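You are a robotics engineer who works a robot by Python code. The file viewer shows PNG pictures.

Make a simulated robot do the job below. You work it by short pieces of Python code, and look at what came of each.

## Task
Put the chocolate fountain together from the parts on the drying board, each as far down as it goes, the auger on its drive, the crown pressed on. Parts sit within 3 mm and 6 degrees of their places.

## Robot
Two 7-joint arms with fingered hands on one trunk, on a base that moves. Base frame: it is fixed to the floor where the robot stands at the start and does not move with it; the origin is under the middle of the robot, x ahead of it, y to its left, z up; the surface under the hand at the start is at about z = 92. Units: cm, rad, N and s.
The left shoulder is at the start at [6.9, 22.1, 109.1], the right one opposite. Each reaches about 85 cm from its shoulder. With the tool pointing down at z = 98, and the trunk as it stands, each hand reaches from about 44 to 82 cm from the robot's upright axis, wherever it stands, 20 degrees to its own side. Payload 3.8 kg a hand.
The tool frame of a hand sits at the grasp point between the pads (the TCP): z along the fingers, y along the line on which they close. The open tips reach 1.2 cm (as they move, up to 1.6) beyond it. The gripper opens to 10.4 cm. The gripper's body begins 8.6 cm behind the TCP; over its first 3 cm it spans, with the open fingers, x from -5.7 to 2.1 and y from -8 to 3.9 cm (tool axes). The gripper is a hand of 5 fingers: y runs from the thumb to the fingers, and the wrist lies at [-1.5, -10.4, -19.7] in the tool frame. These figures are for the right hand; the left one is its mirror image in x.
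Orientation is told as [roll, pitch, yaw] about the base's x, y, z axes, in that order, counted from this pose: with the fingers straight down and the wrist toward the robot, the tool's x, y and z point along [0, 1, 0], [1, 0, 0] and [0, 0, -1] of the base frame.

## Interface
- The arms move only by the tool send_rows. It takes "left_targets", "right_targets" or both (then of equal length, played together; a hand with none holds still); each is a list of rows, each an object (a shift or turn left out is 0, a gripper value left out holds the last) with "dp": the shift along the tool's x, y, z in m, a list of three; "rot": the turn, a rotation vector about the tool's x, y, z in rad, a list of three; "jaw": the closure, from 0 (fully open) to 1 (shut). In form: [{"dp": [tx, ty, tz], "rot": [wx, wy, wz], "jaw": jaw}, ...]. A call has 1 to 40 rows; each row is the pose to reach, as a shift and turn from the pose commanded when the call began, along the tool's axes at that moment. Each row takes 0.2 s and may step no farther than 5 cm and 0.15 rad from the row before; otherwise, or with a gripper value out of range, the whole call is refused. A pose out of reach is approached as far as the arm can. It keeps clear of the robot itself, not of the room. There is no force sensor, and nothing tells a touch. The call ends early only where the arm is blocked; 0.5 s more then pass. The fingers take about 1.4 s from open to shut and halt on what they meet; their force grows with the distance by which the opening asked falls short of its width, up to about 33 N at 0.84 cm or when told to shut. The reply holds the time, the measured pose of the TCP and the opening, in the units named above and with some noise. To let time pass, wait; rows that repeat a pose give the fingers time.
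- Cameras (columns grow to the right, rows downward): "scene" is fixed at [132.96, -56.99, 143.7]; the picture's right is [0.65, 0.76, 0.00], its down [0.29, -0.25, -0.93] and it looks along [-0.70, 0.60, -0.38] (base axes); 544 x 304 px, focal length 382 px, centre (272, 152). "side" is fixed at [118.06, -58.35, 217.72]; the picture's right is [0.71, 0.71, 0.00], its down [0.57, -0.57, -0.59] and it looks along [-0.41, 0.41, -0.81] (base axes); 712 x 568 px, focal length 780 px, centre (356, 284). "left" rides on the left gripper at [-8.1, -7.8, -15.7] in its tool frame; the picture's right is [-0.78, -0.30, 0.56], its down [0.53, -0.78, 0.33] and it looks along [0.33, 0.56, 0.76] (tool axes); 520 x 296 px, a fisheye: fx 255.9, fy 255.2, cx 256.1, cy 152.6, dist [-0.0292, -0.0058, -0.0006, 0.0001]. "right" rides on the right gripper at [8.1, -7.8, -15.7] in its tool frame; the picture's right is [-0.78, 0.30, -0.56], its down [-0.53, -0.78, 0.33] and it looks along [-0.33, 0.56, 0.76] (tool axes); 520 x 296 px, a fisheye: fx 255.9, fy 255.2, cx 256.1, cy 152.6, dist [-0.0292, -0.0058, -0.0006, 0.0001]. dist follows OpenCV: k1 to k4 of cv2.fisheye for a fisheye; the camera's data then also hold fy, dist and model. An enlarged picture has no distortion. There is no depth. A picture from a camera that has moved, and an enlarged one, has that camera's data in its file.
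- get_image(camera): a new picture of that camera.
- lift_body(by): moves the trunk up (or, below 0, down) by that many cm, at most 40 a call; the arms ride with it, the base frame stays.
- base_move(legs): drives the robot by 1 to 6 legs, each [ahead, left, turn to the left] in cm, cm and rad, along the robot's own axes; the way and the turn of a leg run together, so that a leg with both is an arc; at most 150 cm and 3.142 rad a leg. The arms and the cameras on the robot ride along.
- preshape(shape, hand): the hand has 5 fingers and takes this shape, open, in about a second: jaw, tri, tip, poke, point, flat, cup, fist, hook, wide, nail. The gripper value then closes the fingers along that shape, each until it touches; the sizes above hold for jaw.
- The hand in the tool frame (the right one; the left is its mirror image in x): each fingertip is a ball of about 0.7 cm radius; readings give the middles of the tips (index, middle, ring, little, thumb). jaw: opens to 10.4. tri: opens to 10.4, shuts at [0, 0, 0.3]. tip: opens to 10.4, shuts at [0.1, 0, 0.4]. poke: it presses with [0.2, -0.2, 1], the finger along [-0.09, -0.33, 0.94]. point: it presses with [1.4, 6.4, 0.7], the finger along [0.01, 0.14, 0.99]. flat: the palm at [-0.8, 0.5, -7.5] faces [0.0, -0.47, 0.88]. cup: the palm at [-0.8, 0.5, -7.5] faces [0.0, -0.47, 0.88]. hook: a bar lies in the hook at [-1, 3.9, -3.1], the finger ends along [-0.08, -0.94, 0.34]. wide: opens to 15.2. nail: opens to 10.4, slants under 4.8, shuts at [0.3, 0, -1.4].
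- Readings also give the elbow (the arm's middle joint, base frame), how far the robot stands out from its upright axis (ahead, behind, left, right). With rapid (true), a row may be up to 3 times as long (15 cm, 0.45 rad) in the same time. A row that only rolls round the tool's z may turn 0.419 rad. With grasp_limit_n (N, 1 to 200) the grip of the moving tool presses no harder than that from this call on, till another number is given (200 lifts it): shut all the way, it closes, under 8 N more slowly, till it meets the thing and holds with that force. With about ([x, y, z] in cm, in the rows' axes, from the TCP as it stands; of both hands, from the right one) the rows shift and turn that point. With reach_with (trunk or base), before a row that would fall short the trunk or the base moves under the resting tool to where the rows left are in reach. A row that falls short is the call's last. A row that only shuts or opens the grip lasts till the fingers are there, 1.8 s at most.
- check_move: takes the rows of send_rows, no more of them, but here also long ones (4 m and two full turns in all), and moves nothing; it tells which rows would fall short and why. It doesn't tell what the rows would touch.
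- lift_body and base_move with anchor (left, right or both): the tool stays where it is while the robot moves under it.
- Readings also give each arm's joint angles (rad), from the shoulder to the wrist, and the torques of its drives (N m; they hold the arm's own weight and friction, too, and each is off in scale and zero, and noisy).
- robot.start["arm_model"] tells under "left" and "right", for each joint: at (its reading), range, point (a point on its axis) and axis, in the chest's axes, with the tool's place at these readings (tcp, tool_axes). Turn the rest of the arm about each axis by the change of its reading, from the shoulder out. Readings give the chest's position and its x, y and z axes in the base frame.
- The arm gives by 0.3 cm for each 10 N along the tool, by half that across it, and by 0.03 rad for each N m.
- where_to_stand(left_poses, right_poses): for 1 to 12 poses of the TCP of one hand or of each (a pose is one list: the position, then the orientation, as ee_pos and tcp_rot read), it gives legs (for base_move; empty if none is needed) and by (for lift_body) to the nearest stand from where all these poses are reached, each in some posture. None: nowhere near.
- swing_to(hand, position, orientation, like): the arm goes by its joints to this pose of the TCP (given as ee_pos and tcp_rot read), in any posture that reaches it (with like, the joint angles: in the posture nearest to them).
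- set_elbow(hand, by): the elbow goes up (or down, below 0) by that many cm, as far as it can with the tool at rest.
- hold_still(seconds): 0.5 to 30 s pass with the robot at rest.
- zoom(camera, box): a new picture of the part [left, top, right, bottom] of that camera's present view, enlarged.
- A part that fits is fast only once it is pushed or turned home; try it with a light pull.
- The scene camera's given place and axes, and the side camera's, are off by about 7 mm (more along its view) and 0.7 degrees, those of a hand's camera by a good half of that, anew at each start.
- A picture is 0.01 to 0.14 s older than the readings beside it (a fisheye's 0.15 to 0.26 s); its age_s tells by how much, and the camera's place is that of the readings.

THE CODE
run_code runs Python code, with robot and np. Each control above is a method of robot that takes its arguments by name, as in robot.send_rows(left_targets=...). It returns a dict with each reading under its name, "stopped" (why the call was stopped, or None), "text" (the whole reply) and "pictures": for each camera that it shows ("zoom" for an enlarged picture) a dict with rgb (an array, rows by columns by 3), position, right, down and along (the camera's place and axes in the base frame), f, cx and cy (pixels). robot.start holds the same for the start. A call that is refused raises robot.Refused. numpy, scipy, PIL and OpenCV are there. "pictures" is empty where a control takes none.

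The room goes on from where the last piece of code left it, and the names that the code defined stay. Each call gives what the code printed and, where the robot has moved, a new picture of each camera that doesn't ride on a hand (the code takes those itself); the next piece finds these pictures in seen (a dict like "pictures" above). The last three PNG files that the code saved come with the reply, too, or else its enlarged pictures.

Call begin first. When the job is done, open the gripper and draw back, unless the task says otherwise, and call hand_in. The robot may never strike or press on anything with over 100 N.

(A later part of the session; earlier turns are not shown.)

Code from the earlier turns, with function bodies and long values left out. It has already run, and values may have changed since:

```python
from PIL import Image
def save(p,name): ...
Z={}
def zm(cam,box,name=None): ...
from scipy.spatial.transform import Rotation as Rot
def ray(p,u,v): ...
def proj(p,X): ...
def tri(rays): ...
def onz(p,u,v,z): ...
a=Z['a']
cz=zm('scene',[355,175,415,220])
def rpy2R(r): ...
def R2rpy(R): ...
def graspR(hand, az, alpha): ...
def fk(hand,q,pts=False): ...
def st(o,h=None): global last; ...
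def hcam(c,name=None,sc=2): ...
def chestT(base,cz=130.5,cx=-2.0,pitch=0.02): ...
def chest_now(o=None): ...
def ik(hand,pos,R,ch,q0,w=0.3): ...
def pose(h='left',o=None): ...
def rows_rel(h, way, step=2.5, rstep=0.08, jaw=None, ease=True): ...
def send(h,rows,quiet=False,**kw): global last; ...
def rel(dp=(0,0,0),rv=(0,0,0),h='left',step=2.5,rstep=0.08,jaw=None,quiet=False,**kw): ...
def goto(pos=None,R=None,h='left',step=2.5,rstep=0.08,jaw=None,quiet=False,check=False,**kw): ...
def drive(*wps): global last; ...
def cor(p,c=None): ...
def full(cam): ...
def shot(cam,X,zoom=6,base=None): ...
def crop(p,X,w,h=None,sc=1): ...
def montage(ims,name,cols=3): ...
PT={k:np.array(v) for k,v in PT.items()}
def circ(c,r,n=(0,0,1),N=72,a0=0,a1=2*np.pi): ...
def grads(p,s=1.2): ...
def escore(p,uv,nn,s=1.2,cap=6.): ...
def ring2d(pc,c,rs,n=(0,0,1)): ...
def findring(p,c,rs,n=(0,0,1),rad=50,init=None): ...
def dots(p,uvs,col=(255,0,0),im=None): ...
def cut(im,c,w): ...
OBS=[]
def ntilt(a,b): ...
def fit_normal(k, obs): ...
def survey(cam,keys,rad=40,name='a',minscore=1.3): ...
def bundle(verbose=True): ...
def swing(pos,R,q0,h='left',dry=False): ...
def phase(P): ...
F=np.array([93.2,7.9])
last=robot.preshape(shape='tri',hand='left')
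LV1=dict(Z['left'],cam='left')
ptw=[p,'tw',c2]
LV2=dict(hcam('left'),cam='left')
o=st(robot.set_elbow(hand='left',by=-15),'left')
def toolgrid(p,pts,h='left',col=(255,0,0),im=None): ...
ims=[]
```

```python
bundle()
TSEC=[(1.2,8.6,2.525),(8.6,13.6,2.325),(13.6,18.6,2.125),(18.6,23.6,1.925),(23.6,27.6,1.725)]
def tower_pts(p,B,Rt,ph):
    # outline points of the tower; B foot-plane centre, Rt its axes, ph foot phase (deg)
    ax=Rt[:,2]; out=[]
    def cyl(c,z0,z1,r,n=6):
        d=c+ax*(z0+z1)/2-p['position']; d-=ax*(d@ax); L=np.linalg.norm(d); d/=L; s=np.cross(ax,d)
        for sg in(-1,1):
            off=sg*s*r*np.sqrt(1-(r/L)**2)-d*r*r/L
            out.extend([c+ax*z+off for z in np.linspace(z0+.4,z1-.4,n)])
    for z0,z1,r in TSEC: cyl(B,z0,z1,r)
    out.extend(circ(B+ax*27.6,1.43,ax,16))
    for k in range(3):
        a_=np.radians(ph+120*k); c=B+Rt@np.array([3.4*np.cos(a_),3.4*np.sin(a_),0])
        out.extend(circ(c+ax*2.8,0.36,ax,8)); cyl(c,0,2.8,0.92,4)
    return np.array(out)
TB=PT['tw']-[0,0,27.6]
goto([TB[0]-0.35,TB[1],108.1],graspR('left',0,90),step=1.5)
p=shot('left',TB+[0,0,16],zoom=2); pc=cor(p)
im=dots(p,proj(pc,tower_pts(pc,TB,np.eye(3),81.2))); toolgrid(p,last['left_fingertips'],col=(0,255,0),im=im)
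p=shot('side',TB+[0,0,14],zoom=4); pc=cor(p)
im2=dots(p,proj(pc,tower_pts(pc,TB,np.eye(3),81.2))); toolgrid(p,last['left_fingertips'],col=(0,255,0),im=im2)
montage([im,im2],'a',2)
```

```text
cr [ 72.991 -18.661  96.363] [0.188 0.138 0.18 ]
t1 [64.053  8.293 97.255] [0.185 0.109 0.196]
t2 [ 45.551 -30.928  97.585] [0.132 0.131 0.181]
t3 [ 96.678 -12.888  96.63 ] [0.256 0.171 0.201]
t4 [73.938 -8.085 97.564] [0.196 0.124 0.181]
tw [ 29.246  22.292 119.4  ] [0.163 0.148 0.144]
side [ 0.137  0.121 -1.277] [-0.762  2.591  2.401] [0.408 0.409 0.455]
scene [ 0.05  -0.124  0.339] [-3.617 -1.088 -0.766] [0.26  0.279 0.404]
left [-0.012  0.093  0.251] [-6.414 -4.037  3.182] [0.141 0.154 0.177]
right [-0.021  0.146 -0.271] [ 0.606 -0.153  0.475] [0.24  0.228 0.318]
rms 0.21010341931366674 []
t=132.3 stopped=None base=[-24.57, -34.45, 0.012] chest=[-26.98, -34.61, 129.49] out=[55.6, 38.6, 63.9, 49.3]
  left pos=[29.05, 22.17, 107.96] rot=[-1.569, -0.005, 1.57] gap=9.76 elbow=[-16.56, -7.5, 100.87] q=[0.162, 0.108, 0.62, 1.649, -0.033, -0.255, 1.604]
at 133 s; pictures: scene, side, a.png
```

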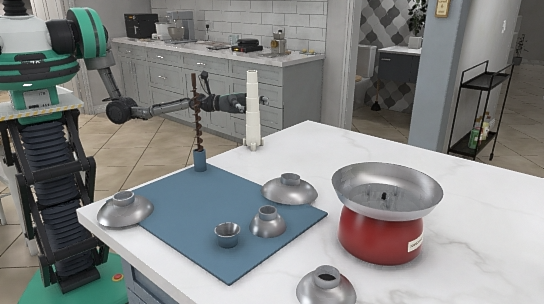

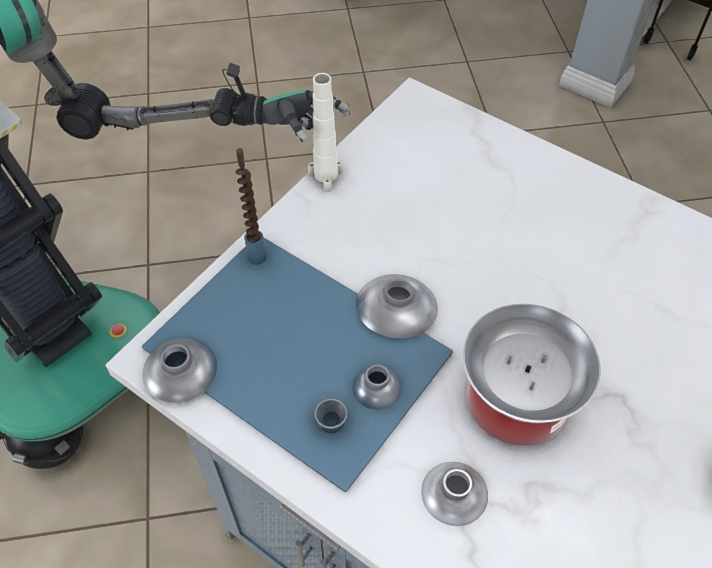

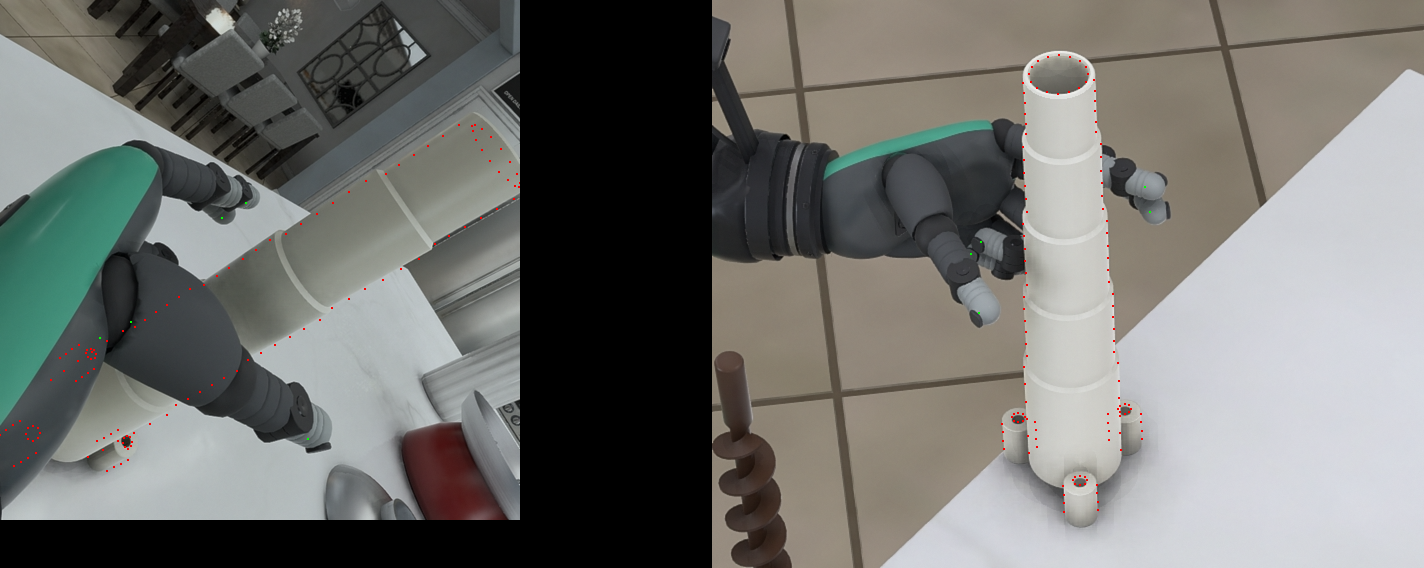

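```python
def grip(j,n=1,h='left',**kw):
    o=send(h,[{'jaw':j}]*n,quiet=True,**kw); print('gap',o[h+'_finger_gap'],o[h+'_fingertips'],o['stopped']); return o
rel([0,0.1,0.1],quiet=True)
grip(0.48)
grip(1.0,grasp_limit_n=6)
grip(1.0,2,grasp_limit_n=22)
st(last,'left')
def show_tower(B,Rt,ph,X=None,cams=(('left',2),('side',4),('scene',3.2))):
    ims=[]
    for c,z in cams:
        p=shot(c,B+Rt[:,2]*14 if X is None else X,zoom=z); pc=cor(p)
        im=dots(p,proj(pc,tower_pts(pc,B,Rt,ph))); toolgrid(p,last['left_fingertips'],col=(0,255,0),im=im)
        if c=='side': im=im.crop((120,0,640,568))
        if c=='scene': im=im.crop((140,0,420,304)).resize((520,565),Image.LANCZOS)
        ims.append(im)
    montage(ims,'a',3)
show_tower(TB,np.eye(3),81.2)
```

```text
gap 5.45 [[-0.82, 3.42, 0.39], [0.96, 3.58, 0.39], [2.52, -0.7, -5.58], [3.61, -0.78, -6.18], [0.03, -3.49, 0.32]] None
gap 3.75 [[-0.88, 2.38, 0.43], [0.9, 2.3, 0.35], [2.52, -0.7, -5.58], [3.61, -0.78, -6.18], [-0.02, -3.13, 0.29]] None
gap 3.2 [[-0.84, 2.06, 0.41], [0.94, 2.02, 0.37], [2.45, -0.59, -6.35], [3.59, -0.66, -6.9], [-0.07, -2.9, 0.27]] None
t=138.7 stopped=None base=[-24.56, -34.45, 0.012] chest=[-26.97, -34.6, 129.49] out=[55.5, 38.6, 62.4, 49.2]
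  left pos=[28.99, 22.54, 108.22] rot=[-1.569, -0.005, 1.57] gap=3.2 elbow=[-16.85, -7.2, 101.22] q=[0.161, 0.115, 0.621, 1.649, -0.028, -0.257, 1.606]
at 139 s; pictures: scene, side, a.png
```

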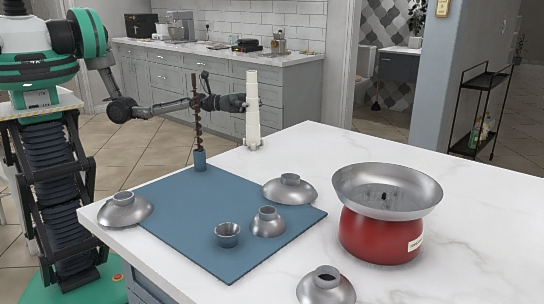

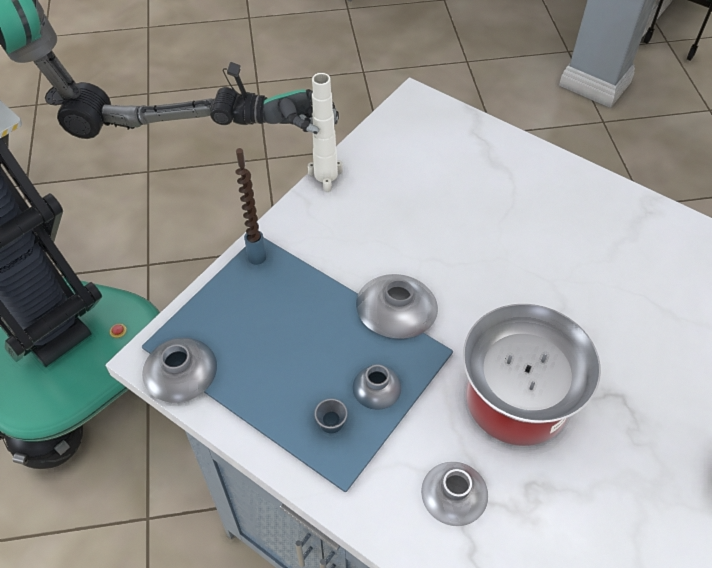

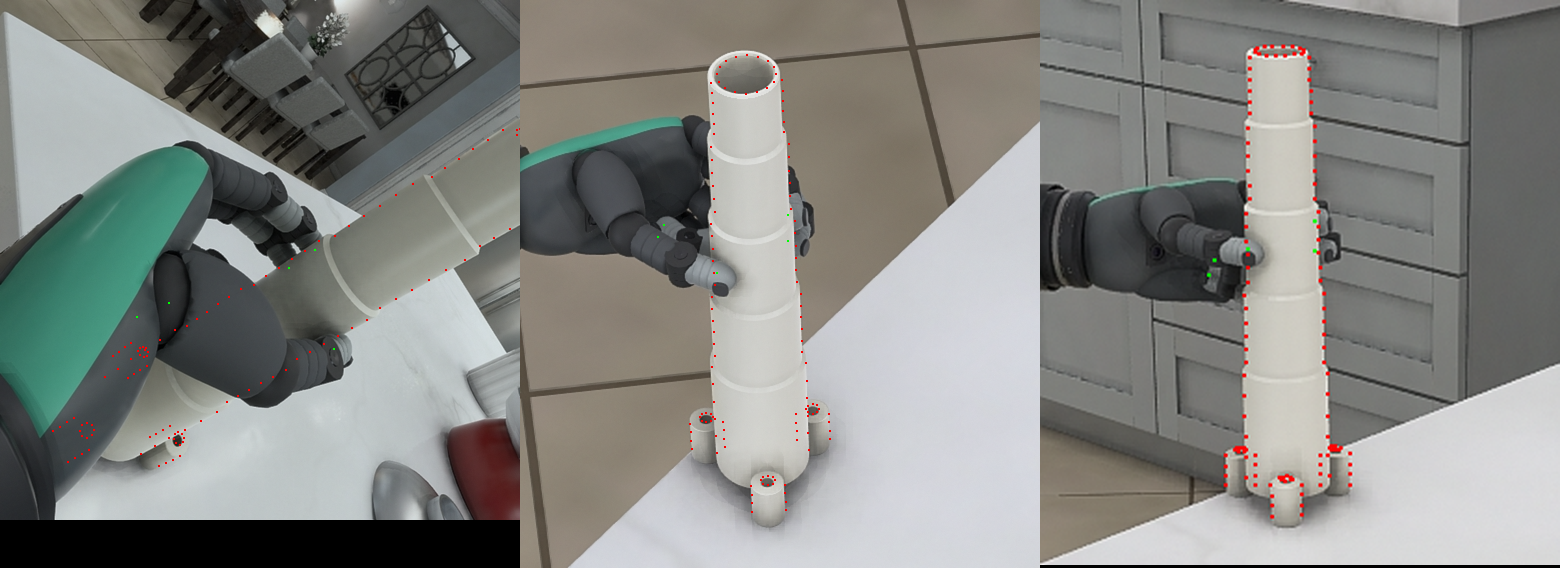

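```python
P0,Rg=pose()
rel([0,0,4],step=0.8)
print(last['left_fingertips'])
show_tower(TB+pose()[0]-P0,np.eye(3),81.2)
```

```text
t=140.6 stopped=None base=[-24.56, -34.45, 0.012] chest=[-26.95, -34.58, 129.45] out=[55.5, 38.6, 62.6, 49.2]
  left pos=[28.95, 22.61, 112.1] rot=[-1.571, -0.006, 1.572] gap=3.16 elbow=[-16.69, -6.44, 101.7] q=[0.175, 0.148, 0.607, 1.731, -0.038, -0.363, 1.635]
[[-0.84, 2.06, 0.41], [0.78, 2.1, 0.45], [2.59, -0.5, -6.51], [3.65, -0.64, -7.07], [-0.07, -2.9, 0.27]]
at 141 s; pictures: scene, side, a.png
```

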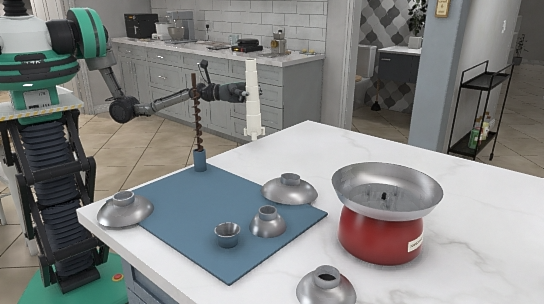

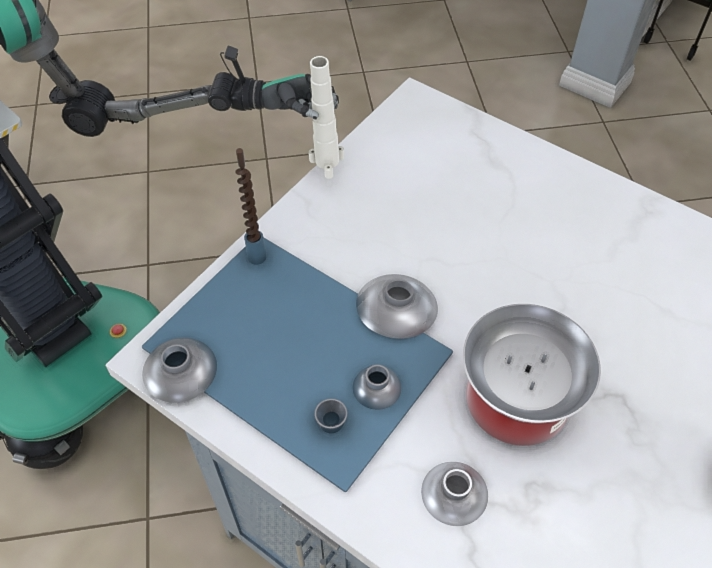

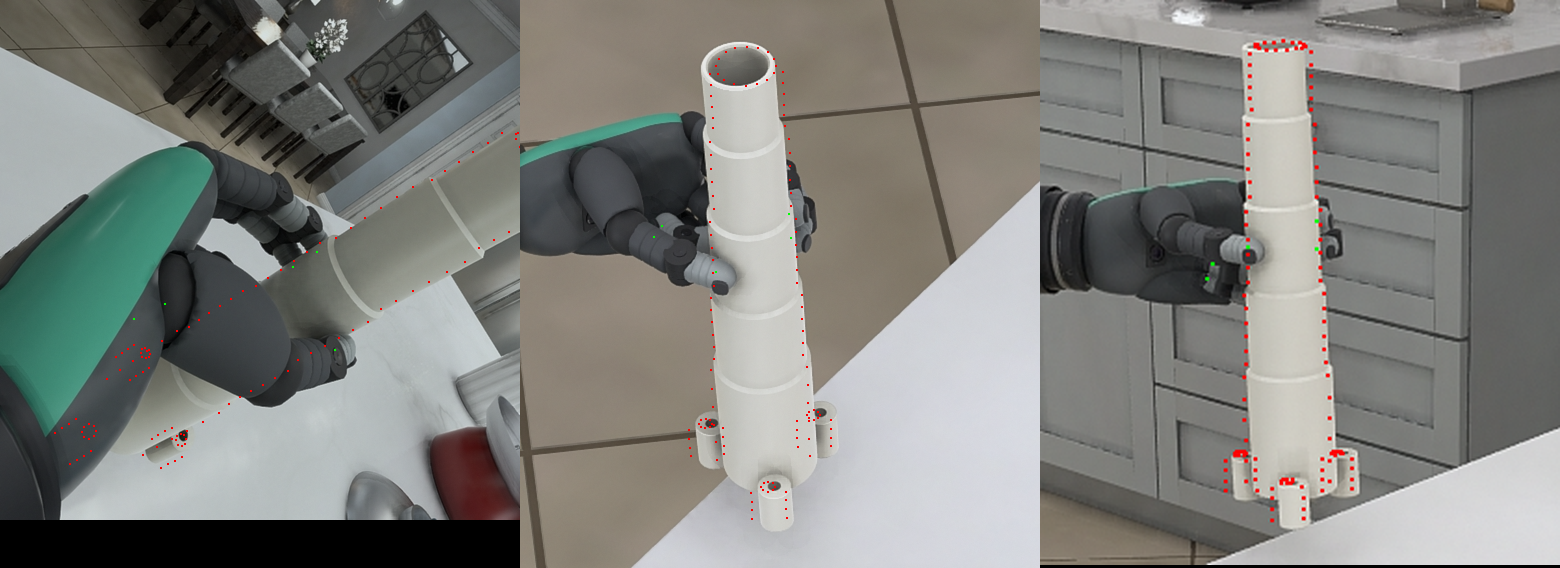

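```python
rel([0,0,22],step=2,quiet=True)
st(robot.lift_body(by=7),'left')
rel([0,0,4],step=2)
drive((-22,-84,0.155))
```

```text
t=145.1 stopped=None base=[-24.57, -34.46, 0.012] chest=[-27.5, -34.64, 136.64] out=[55.5, 38.6, 62.4, 49.2]
  left pos=[28.92, 22.43, 141.07] rot=[-1.571, -0.008, 1.572] gap=3.15 elbow=[-3.51, -7.74, 116.15] q=[0.714, 0.086, 0.693, 1.897, -0.037, -0.932, 1.21]
t=146.0 stopped=None base=[-24.57, -34.45, 0.012] chest=[-27.48, -34.57, 136.56] out=[55.6, 38.6, 62.5, 48.9]
  left pos=[29.02, 22.46, 145.21] rot=[-1.571, -0.006, 1.574] gap=3.15 elbow=[-2.75, -4.51, 117.53] q=[0.752, 0.218, 0.595, 1.871, -0.061, -1.021, 1.34]
t=153.5 stopped=stopped in leg 1: the robot was blocked (the scanner: something stands in the base's way); the commanded pose is now the measured one base=[-22.28, -79.26, 0.021] chest=[-25.06, -79.69, 136.68] out=[55.5, 38.7, 62.4, 49.0]
  left pos=[31.0, -22.13, 145.27] rot=[-1.573, -0.008, 1.578] gap=3.0 elbow=[-0.91, -49.27, 117.75] q=[0.752, 0.216, 0.597, 1.873, -0.059, -1.021, 1.34]
  right pos=[23.2, -100.25, 150.44] rot=[-0.003, -0.001, 0.019] gap=10.35 elbow=[0.09, -120.26, 146.16] q=[1.941, 0.792, -1.0, 1.609, -1.765, 1.944, -2.417]
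at 153 s; pictures: scene, side
```

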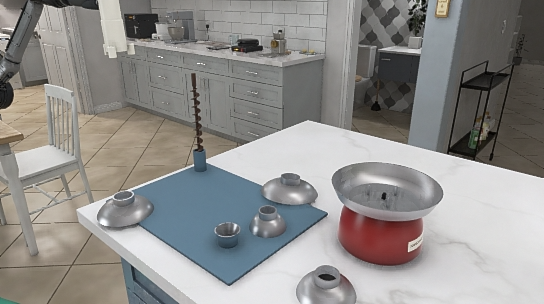

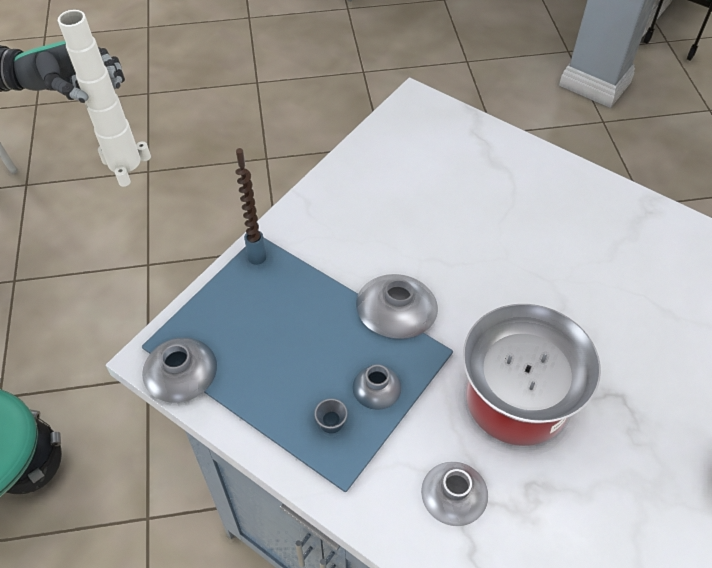

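```python
print(last['left_fingertips'])
show_tower(TB+pose()[0]-P0,np.eye(3),81.2,cams=(('left',2),('side',3)))
print(goto(None,rpy2R([0,0,-1.2]),h='right',check=True).split('\n')[0])
hcam('right')
```

```text
[[-0.98, 2.13, 0.39], [0.87, 2.06, 0.33], [2.5, -0.31, -6.49], [3.65, -0.64, -7.07], [-0.07, -2.9, 0.27]]
every row is in reach
at 153 s; pictures: scene, side, a.png, right.png
```

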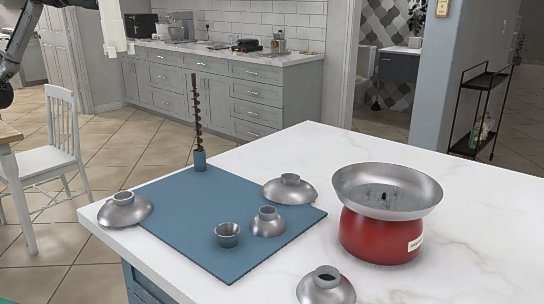

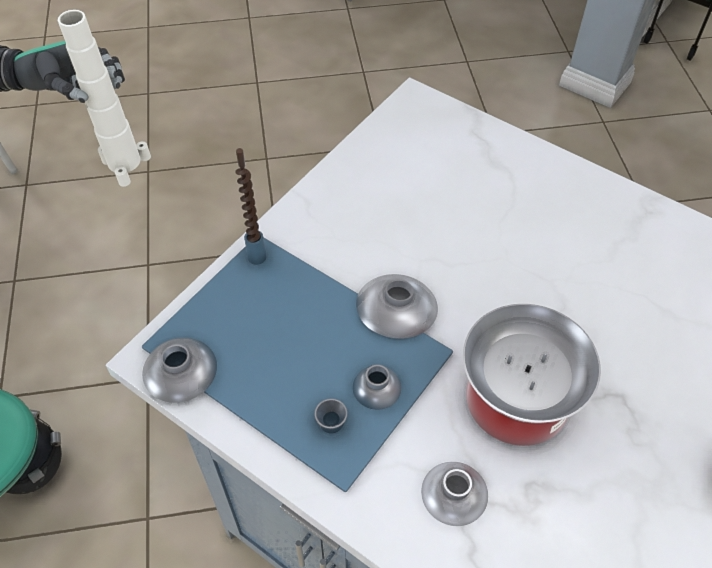

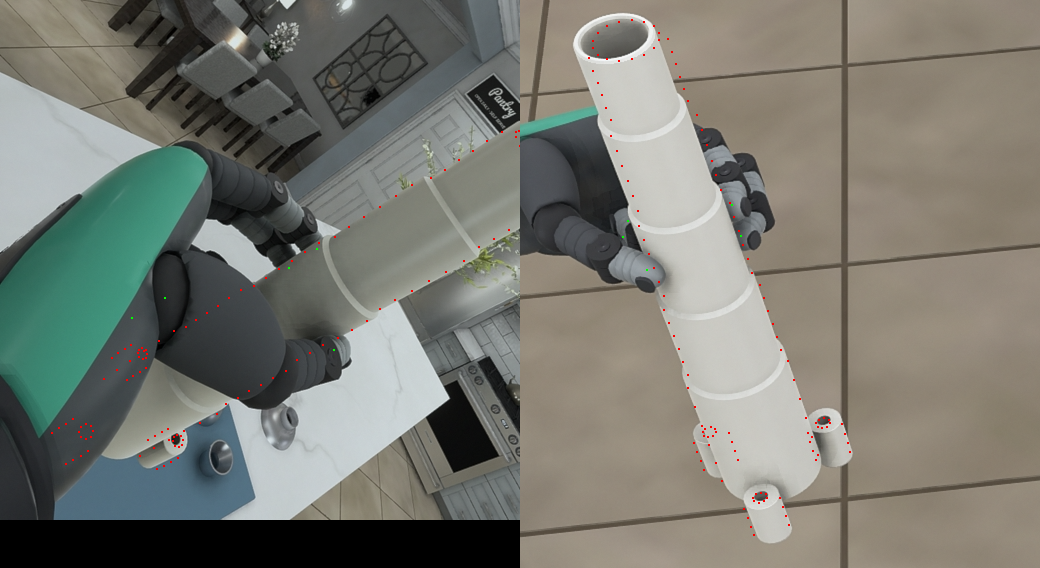

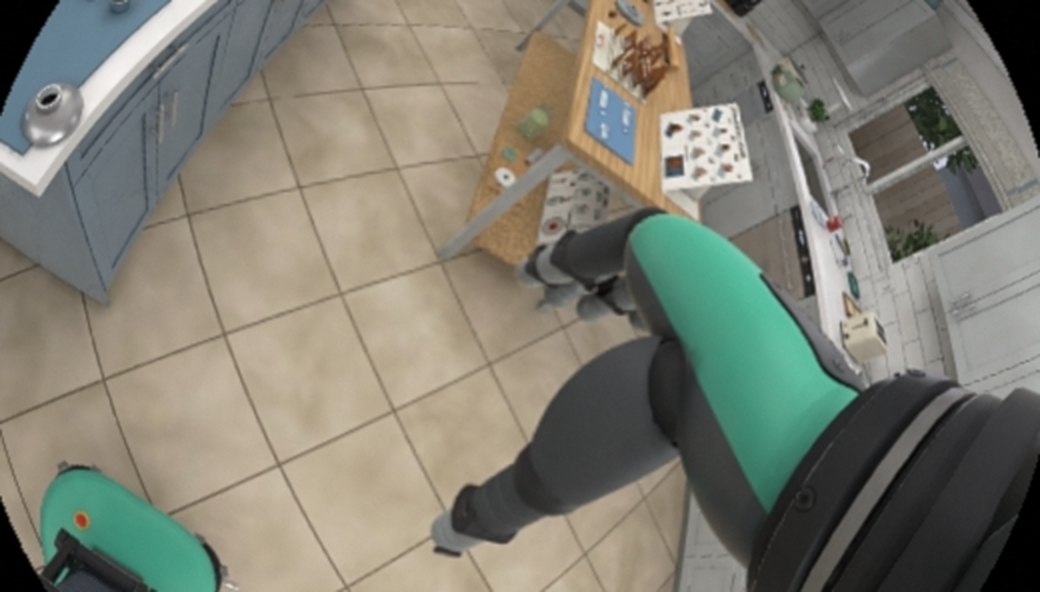

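```python
drive((12,-79,0.155))
goto(None,rpy2R([0,0,-1.1]),h='right')
hcam('right')
```

```text
t=159.0 stopped=stopped in leg 1: the robot was blocked (the scanner: something stands in the base's way); the commanded pose is now the measured one base=[-11.22, -79.55, 0.017] chest=[-14.46, -79.55, 136.54] out=[55.5, 33.9, 62.4, 49.0]
  left pos=[41.66, -22.27, 145.27] rot=[-1.573, -0.008, 1.577] gap=3.09 elbow=[10.11, -49.53, 117.59] q=[0.752, 0.216, 0.597, 1.873, -0.059, -1.021, 1.34]
  right pos=[33.73, -100.27, 150.5] rot=[-0.003, -0.001, 0.017] gap=10.35 elbow=[10.67, -120.75, 146.07] q=[1.941, 0.792, -1.0, 1.609, -1.765, 1.944, -2.417]
t=162.6 stopped=None base=[-11.22, -79.55, 0.017] chest=[-14.48, -79.55, 136.54] out=[55.5, 33.9, 62.4, 41.6]
  right pos=[33.72, -100.34, 150.34] rot=[0.001, 0.001, -1.102] gap=10.35 elbow=[4.75, -112.99, 158.72] q=[2.597, 0.501, -2.014, 1.393, -1.408, 2.007, -1.459]
at 163 s; pictures: scene, side, right.png
```

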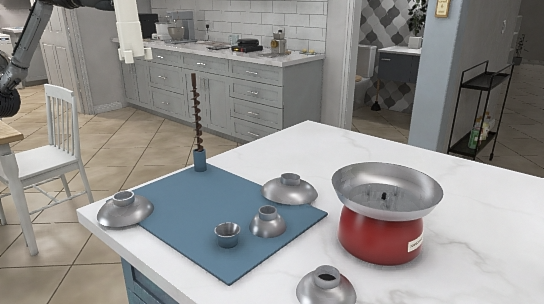

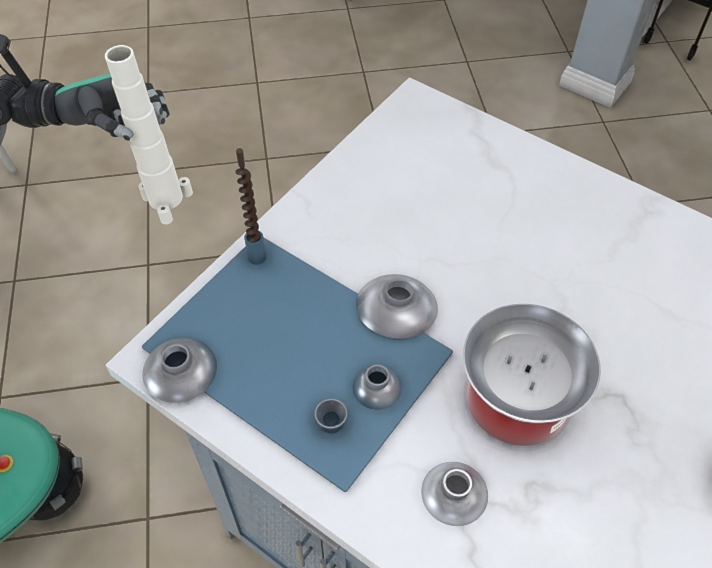

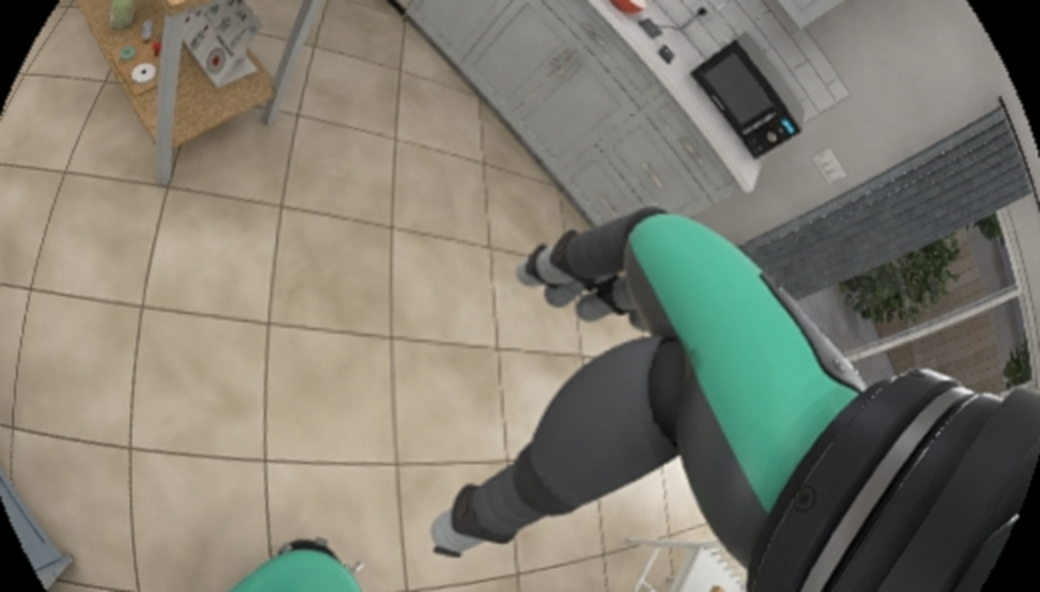

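```python
p=cor(dict(Z['right'],cam='right'))
print('chair leg',onz(p,315,271,0),onz(p,345,285,45))
print('wheel',onz(p,155,274,8),onz(p,180,283,5),'cab',onz(p,36,280,0),'table leg',onz(p,82,92,0))
print('left front wheel',onz(cor(dict(seen['side'],cam='side')),83,478,8))
for R_ in ([0,0.5,-1.1],[0.5,0,-1.1],[-0.5,0,-1.1]):
    print(R_,goto(None,rpy2R(R_),h='right',check=True).split('\n')[0])
for base in [(68,-60),(20,-70)]:
    pass
R=graspR('left',0,90); r=list(R2rpy(R))
o=robot.where_to_stand(left_poses=[[93.2,7.9,z]+r for z in (119,135,163)]); print(o['text'])
R=graspR('left',40,90); r=list(R2rpy(R))
o=robot.where_to_stand(left_poses=[[93.2,7.9,z]+r for z in (119,135,163)]); print(o['text'])
```

```text
chair leg [ -91.919 -209.245    0.   ] [ -90.34  -191.528   45.   ]
wheel [   4.824 -104.039    8.   ] [ -10.536 -113.292    5.   ] cab [ 43.638 -32.971   0.   ] table leg [ 136.349 -127.19     0.   ]
left front wheel [  4.62  -52.913   8.   ]
[0, 0.5, -1.1] every row is in reach
[0.5, 0, -1.1] every row is in reach
[-0.5, 0, -1.1] right hand would fall short: row 8, 9 (row 8: joint 3, 6 at its end (1 is at the shoulder); short by 0.2 cm and 0.052 rad; no clear posture reaches the last pose from here; it does with the base 0.0 cm ahead and 10.0 to the left; it does with the tool turned by [0.122, -0.227, 0.0] rad about the base axes; with reach_with the robot looks for a place from which the rows are in reach)
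legs: [[67.5, 15.0, 0.0]]
by: 0.0
legs: [[67.5, 15.0, 0.0]]
by: 0.0
at 163 s; pictures: scene, side
```

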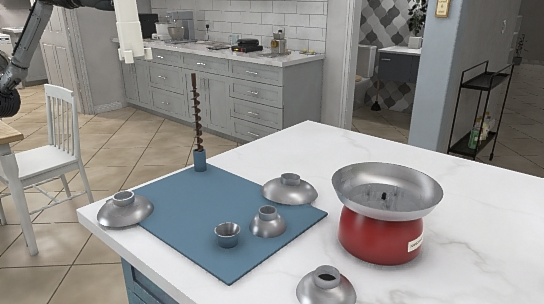

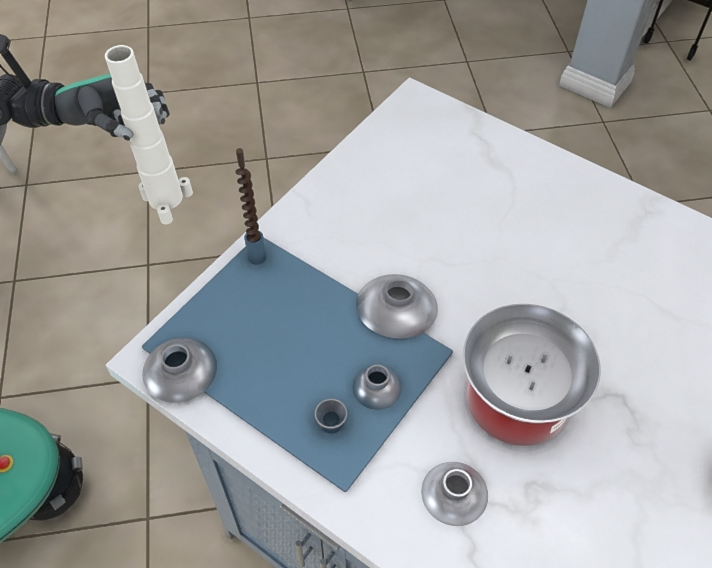

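```python
Pr,Rr_=pose('right')
for rv in ([0.45,0.25,0],[0.45,0,0],[0.3,0.3,0]):
    Rn=Rot.from_rotvec(rv).as_matrix()@Rr_
    t=goto(Pr+[0,-5,-12],Rn,h='right',check=True).split('\n')[0]; print(t)
    if 'short' not in t:
        goto(Pr+[0,-5,-12],Rn,h='right'); break
p=hcam('right')
```

```text
every row is in reach
t=164.8 stopped=None base=[-11.22, -79.55, 0.017] chest=[-14.4, -79.65, 136.54] out=[55.5, 33.9, 62.4, 49.9]
  right pos=[33.69, -105.2, 138.42] rot=[-0.024, 0.519, -1.109] gap=10.35 elbow=[5.38, -121.77, 151.06] q=[2.409, 0.857, -2.025, 1.491, -1.197, 1.855, -1.492]
at 165 s; pictures: scene, side, right.png
```

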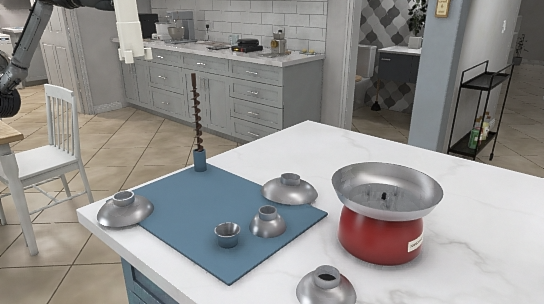

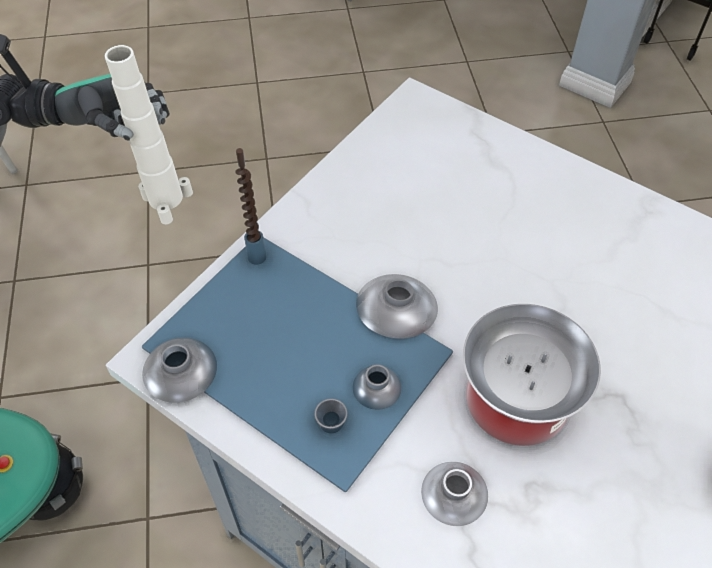

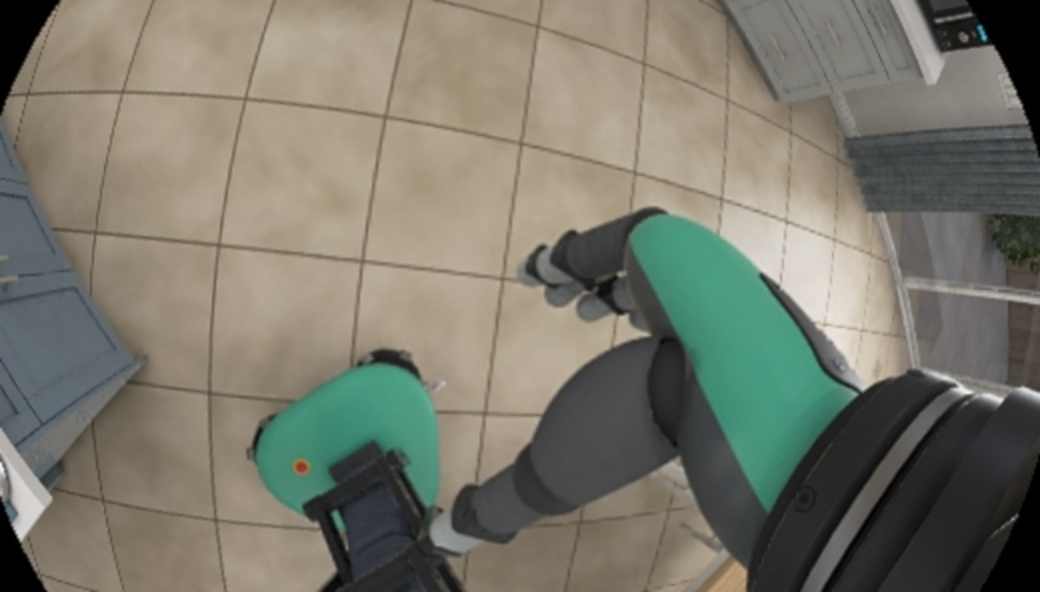

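```python
z=robot.zoom(camera='right',box=[170,155,250,235])['pictures']['zoom']; z['cam']='right'; save(z,'a.png')
p=cor(dict(Z['right'],cam='right'))
print(onz(p,219,193,0),onz(p,219,193,10))
for uv in [(125,226),(195,175),(205,180),(219,230),(160,197),(140,250)]: print(uv,onz(p,*uv,12)-[-11.22,-79.55,0],onz(p,*uv,25)-[-11.22,-79.55,0])
zm('side',[0,400,120,540],'b')
```

```text
[ -13.163 -110.582    0.   ] [  -9.651 -110.038   10.   ]
(125, 226) [15.021 29.38  12.   ] [18.436 24.693 25.   ]
(195, 175) [ 19.223 -23.712  12.   ] [ 22.259 -23.606  25.   ]
(205, 180) [ 13.594 -27.229  12.   ] [ 17.137 -26.806  25.   ]
(219, 230) [-18.497 -18.156  12.   ] [-12.056 -18.552  25.   ]
(160, 197) [18.85   0.628 12.   ] [21.92  -1.464 25.   ]
(140, 250) [-2.79  31.174 12.   ] [ 2.233 26.324 25.   ]
at 165 s; pictures: a.png, b.png
```

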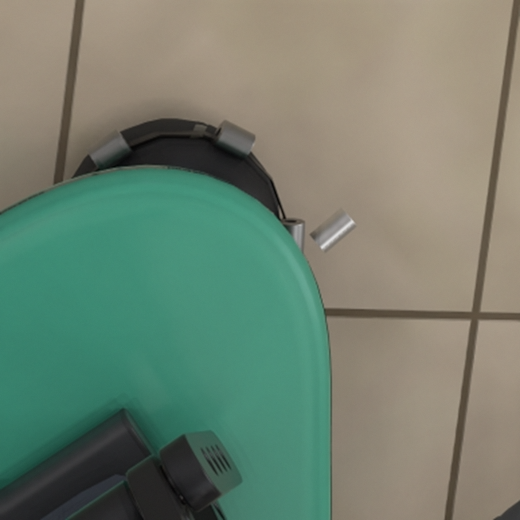

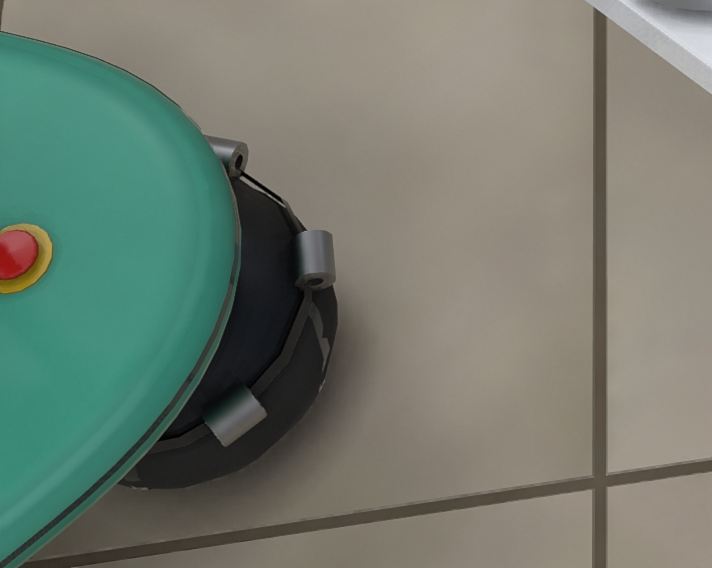

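```python
goto(Pr+[0,0,2],rpy2R([0,0,-0.3]),h='right')
def segd(P,X):
    d=[]
    for A,B in zip(P[:-1],P[1:]):
        t=np.clip((X-A)@(B-A)/max((B-A)@(B-A),1e-6),0,1); d.append(np.linalg.norm(A+t*(B-A)-X))
    return min(d)
AU=np.array([36.1,-3.7,123])
for base in [(3,5,-1.2),(3,10,-1.2),(5,5,-1.4),(5,0,-1.4),(3,10,-1.0)]:
    for z,az in [(135,-3.6),(118.7,-3.6),(163,-30)]:
        q,e,m,P=ik('left',[*F,z],graspR('left',az,90),chestT(base,136.5,-3.0,0.0),np.array([0.5,0.5,1.0,1.3,0.3,-0.7,1.0]))
        print(base,z,'err %.2f marg %.2f'%(e,m),q.round(2),'elbow',P[3].round(0),'auger dist %.1f'%min(segd(P,AU-[0,0,k]) for k in range(0,25,3)))
o=robot.where_to_stand(left_poses=[[93.2,7.9,z]+list(R2rpy(graspR('left',-3.6,90))) for z in (119,135)]); print(o['text'])
```

```text
t=167.9 stopped=None base=[-11.21, -79.55, 0.017] chest=[-14.43, -79.58, 136.57] out=[55.5, 33.9, 62.4, 47.4]
  right pos=[33.58, -100.39, 152.38] rot=[-0.002, -0.002, -0.299] gap=10.35 elbow=[3.19, -119.14, 155.87] q=[2.597, 0.75, -1.854, 1.536, -1.422, 1.709, -2.15]
(3, 5, -1.2) 135 err 0.00 marg 0.73 [ 0.79  0.37  1.    1.43 -1.4  -0.72  2.27] elbow [ 43.  -2. 119.] auger dist 5.6
(3, 5, -1.2) 118.7 err 0.01 marg 0.15 [ 0.42  0.39  0.93  1.22 -1.49 -0.8   2.86] elbow [ 41.   5. 113.] auger dist 10.2
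(3, 5, -1.2) 163 err 0.00 marg 0.99 [ 1.63  0.58  0.78  1.28 -0.7  -0.86  1.1 ] elbow [ 49.  -3. 140.] auger dist 16.7
(3, 10, -1.2) 135 err 0.01 marg 0.60 [ 0.82  0.37  0.89  1.34 -1.5  -0.81  2.4 ] elbow [ 43.   2. 120.] auger dist 9.2
(3, 10, -1.2) 118.7 err 0.01 marg 0.08 [ 0.48  0.42  0.78  1.12 -1.51 -0.92  2.93] elbow [ 42.   9. 115.] auger dist 14.3
(3, 10, -1.2) 163 err 0.00 marg 0.98 [ 1.54  0.58  0.68  1.25 -0.74 -0.87  1.3 ] elbow [ 49.   2. 138.] auger dist 18.1
(5, 5, -1.4) 135 err 0.00 marg 0.78 [ 0.93  0.38  1.36  1.63 -1.37 -0.46  1.95] elbow [ 44. -11. 121.] auger dist 3.9
(5, 5, -1.4) 118.7 err 0.01 marg 0.30 [ 0.35  0.32  1.31  1.44 -1.48 -0.65  2.71] elbow [ 40.   0. 112.] auger dist 5.4
(5, 5, -1.4) 163 err 0.00 marg 1.07 [ 1.68  0.75  0.81  1.44 -0.64 -0.94  0.91] elbow [ 51.  -8. 141.] auger dist 15.4
(5, 0, -1.4) 135 err 0.00 marg 0.82 [ 1.26  0.41  1.55  1.66 -0.9  -0.18  1.18] elbow [ 45. -19. 129.] auger dist 10.6
(5, 0, -1.4) 118.7 err 0.01 marg 0.42 [ 0.43  0.32  1.5   1.47 -1.48 -0.45  2.58] elbow [ 41.  -6. 112.] auger dist 0.2
(5, 0, -1.4) 163 err 0.00 marg 0.92 [ 1.45  1.02  0.77  1.42 -0.4  -1.08  1.04] elbow [ 55.  -6. 137.] auger dist 13.4
(3, 10, -1.0) 135 err 0.00 marg 0.44 [ 0.88  0.35  0.52  1.13 -1.44 -0.97  2.57] elbow [ 44.   9. 121.] auger dist 14.5
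(3, 10, -1.0) 118.7 err 0.00 marg 0.51 [1.02 0.11 1.27 0.87 0.5  0.66 0.17] elbow [ 41.   3. 122.] auger dist 8.4
(3, 10, -1.0) 163 err 0.00 marg 0.85 [ 1.53  0.45  0.52  1.08 -0.77 -0.86  1.53] elbow [ 48.   7. 138.] auger dist 20.9
legs: [[67.5, 15.0, 0.0]]
by: 0.0
at 168 s; pictures: scene, side
```

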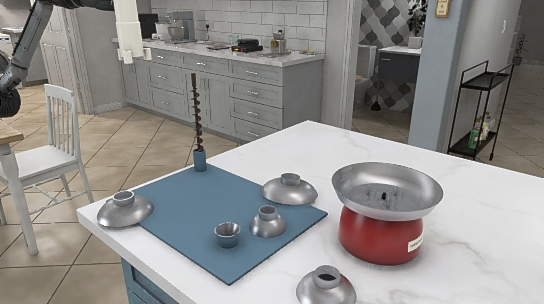

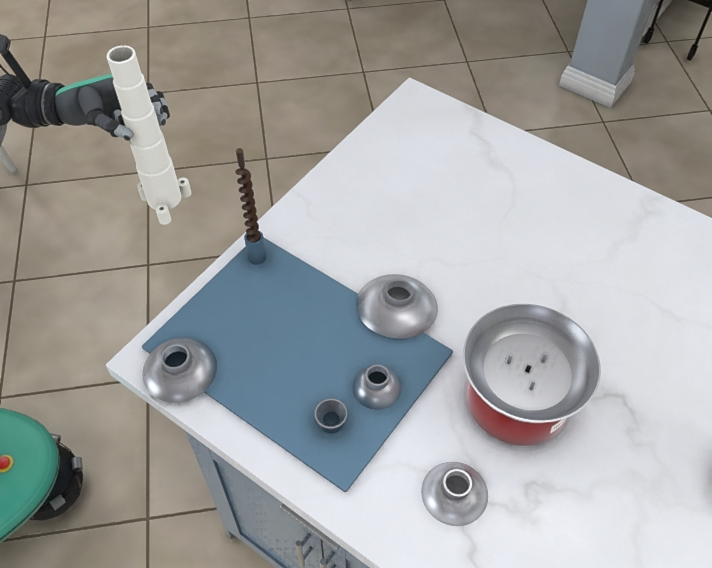

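```python
TH=0.156
def room(xp,yp,th=TH): return (xp*np.cos(TH)-yp*np.sin(TH),xp*np.sin(TH)+yp*np.cos(TH),th)
def inroom():
    x,y,t=last['robot x, y, heading']; return np.array([x*np.cos(TH)+y*np.sin(TH),-x*np.sin(TH)+y*np.cos(TH),t])
o=drive((-11.2,-73.5,0.017))
if not o['stopped']: o=drive(room(-15,-72.5))
print(inroom())
if not o['stopped']: o=drive(room(5,-72.5))
print(inroom())
```

```text
t=169.6 stopped=None base=[-11.75, -73.71, 0.015] chest=[-14.43, -73.07, 136.41] out=[55.6, 33.9, 62.8, 46.8]
  left pos=[41.76, -15.73, 145.06] rot=[-1.571, -0.005, 1.574] gap=3.06 elbow=[10.07, -43.09, 117.37] q=[0.754, 0.218, 0.597, 1.871, -0.058, -1.023, 1.339]
  right pos=[33.57, -93.98, 152.57] rot=[-0.006, -0.002, -0.304] gap=10.35 elbow=[2.98, -113.15, 156.04] q=[2.597, 0.749, -1.854, 1.536, -1.421, 1.71, -2.15]
t=172.0 stopped=None base=[-3.21, -73.63, 0.161] chest=[-6.5, -74.11, 136.49] out=[55.6, 37.7, 62.4, 47.3]
  left pos=[40.82, -9.41, 145.17] rot=[-1.574, -0.011, 1.723] gap=3.06 elbow=[13.15, -40.71, 117.66] q=[0.754, 0.218, 0.595, 1.873, -0.059, -1.023, 1.34]
  right pos=[44.0, -88.0, 152.32] rot=[-0.001, 0.0, -0.159] gap=10.35 elbow=[16.47, -111.15, 155.97] q=[2.597, 0.75, -1.854, 1.536, -1.421, 1.71, -2.15]
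[-14.611 -72.237   0.161]
t=174.8 stopped=None base=[15.1, -70.86, 0.16] chest=[12.26, -71.6, 136.5] out=[55.6, 38.3, 62.4, 47.3]
  left pos=[59.79, -6.89, 145.13] rot=[-1.572, -0.009, 1.72] gap=3.07 elbow=[32.22, -38.22, 117.77] q=[0.754, 0.218, 0.595, 1.873, -0.059, -1.023, 1.34]
  right pos=[62.78, -85.55, 152.45] rot=[-0.001, 0.0, -0.161] gap=10.35 elbow=[34.96, -108.44, 156.11] q=[2.597, 0.749, -1.854, 1.534, -1.421, 1.71, -2.15]
[  3.907 -72.346   0.16 ]
at 175 s; pictures: scene, side
```

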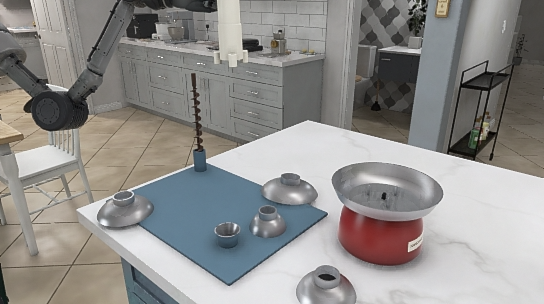

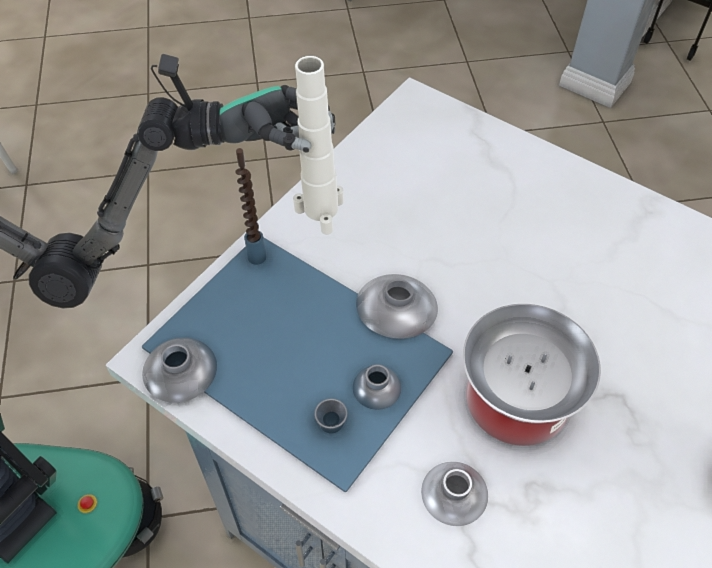

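```python
def toroom(X): return np.array([X[0]*np.cos(TH)+X[1]*np.sin(TH),-X[0]*np.sin(TH)+X[1]*np.cos(TH)])
p=cor(dict(seen['side'],cam='side'))
for uv,z in [((160,492),8),((140,478),15),((125,462),20),((95,450),20)]: print(toroom(onz(p,*uv,z)))
print('cabinet corner',toroom(onz(p,233,537,0)))
o=drive(room(22,-72.5)); print(inroom())
if not o['stopped']: o=drive(room(36,-72.5)); print(inroom())
```

```text
[ 16.846 -43.241]
[ 12.672 -44.675]
[  8.507 -44.592]
[ -0.623 -46.912]
cabinet corner [ 39.134 -39.472]
t=177.3 stopped=None base=[32.57, -68.57, 0.152] chest=[29.84, -69.14, 136.49] out=[55.7, 38.5, 62.4, 47.4]
  left pos=[77.49, -4.57, 145.14] rot=[-1.572, -0.009, 1.719] gap=3.11 elbow=[49.79, -35.58, 117.56] q=[0.754, 0.218, 0.595, 1.873, -0.059, -1.023, 1.34]
  right pos=[80.34, -83.02, 152.37] rot=[-0.001, -0.001, -0.164] gap=10.35 elbow=[52.39, -105.99, 156.15] q=[2.597, 0.749, -1.854, 1.536, -1.421, 1.71, -2.15]
[ 21.521 -72.798   0.152]
t=179.7 stopped=None base=[47.45, -66.16, 0.154] chest=[44.51, -66.57, 136.46] out=[55.7, 38.4, 62.4, 47.3]
  left pos=[92.44, -2.1, 145.2] rot=[-1.568, -0.009, 1.713] gap=3.11 elbow=[64.63, -33.16, 117.83] q=[0.754, 0.218, 0.595, 1.873, -0.059, -1.023, 1.34]
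  right pos=[95.0, -80.71, 152.38] rot=[-0.001, -0.001, -0.166] gap=10.35 elbow=[67.31, -103.48, 155.81] q=[2.597, 0.75, -1.854, 1.534, -1.421, 1.71, -2.15]
[ 36.595 -72.729   0.154]
at 180 s; pictures: scene, side
```

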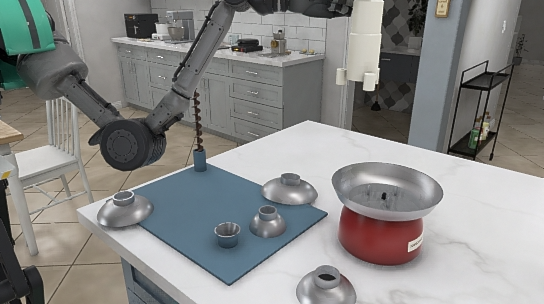

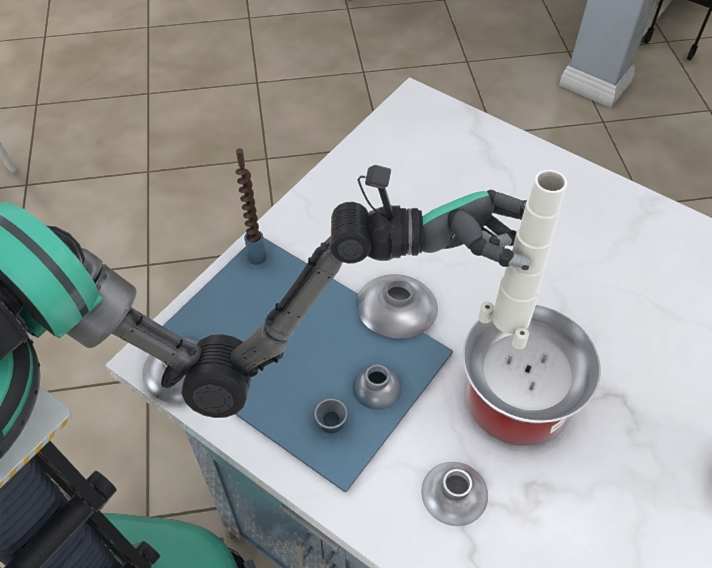

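```python
o=drive(room(43,-72.7)); print(inroom())
PINS=[]
for n,(s,c_) in dict(p1=((199,170),(165,72)),p2=((482,157),(351,74)),p3=((386,381),(298,152)),dr=((347,248),(268,119)),
   p1b=((182,226),(160,133)),p2b=((461,214),(344,136)),p3b=((366,436),(291,214))).items():
    X,e=tri([ray(cor(a),*s),ray(cor(cz),*c_)]); PINS.append(X)
print('pins',phase(PINS[:3]),phase(PINS[4:]),PINS[3])
F=phase(PINS[:3])[0][:2]
goto([F[0]-0.4,F[1],128],graspR('left',-3.6,90),step=1.5,rstep=0.05)
TinH=(Rg.T@(TB-P0),Rg.T@np.eye(3))
def tower_pred():
    P,R=pose(); return P+R@TinH[0],R@TinH[1]
B,Rt=tower_pred(); print(B,Rt)
show_tower(B,Rt,81.2,cams=(('left',2),('side',3.3),('scene',2)))
```

```text
t=181.4 stopped=None base=[53.71, -65.21, 0.149] chest=[51.04, -65.51, 136.45] out=[55.8, 33.8, 62.4, 47.4]
  left pos=[98.96, -1.17, 145.2] rot=[-1.568, -0.009, 1.713] gap=3.07 elbow=[70.9, -32.32, 117.66] q=[0.754, 0.218, 0.595, 1.871, -0.059, -1.023, 1.34]
  right pos=[101.59, -79.67, 152.3] rot=[-0.001, 0.001, -0.166] gap=10.35 elbow=[73.48, -102.34, 156.02] q=[2.597, 0.75, -1.854, 1.534, -1.421, 1.71, -2.15]
[ 42.926 -72.763   0.149]
pins (array([ 93.379,   8.161, 105.208]), array([3.416, 3.398, 3.397]), np.float64(77.69763950429291)) (array([ 93.447,   8.093, 103.05 ]), array([3.416, 3.416, 3.442]), np.float64(77.45835304434638)) [ 93.275   8.289 104.382]
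t=185.5 stopped=None base=[53.67, -65.21, 0.149] chest=[50.78, -65.5, 136.48] out=[51.9, 33.9, 72.9, 47.3]
  left pos=[92.8, 8.05, 127.79] rot=[-1.574, -0.002, 1.51] gap=3.07 elbow=[59.56, -28.46, 112.34] q=[0.34, 0.4, 0.901, 1.574, 0.853, -0.733, 0.831]
[ 93.12    7.733 111.373] [[ 0.998  0.06  -0.005]
 [-0.06   0.998  0.003]
 [ 0.005 -0.003  1.   ]]
at 186 s; pictures: scene, side, a.png
```

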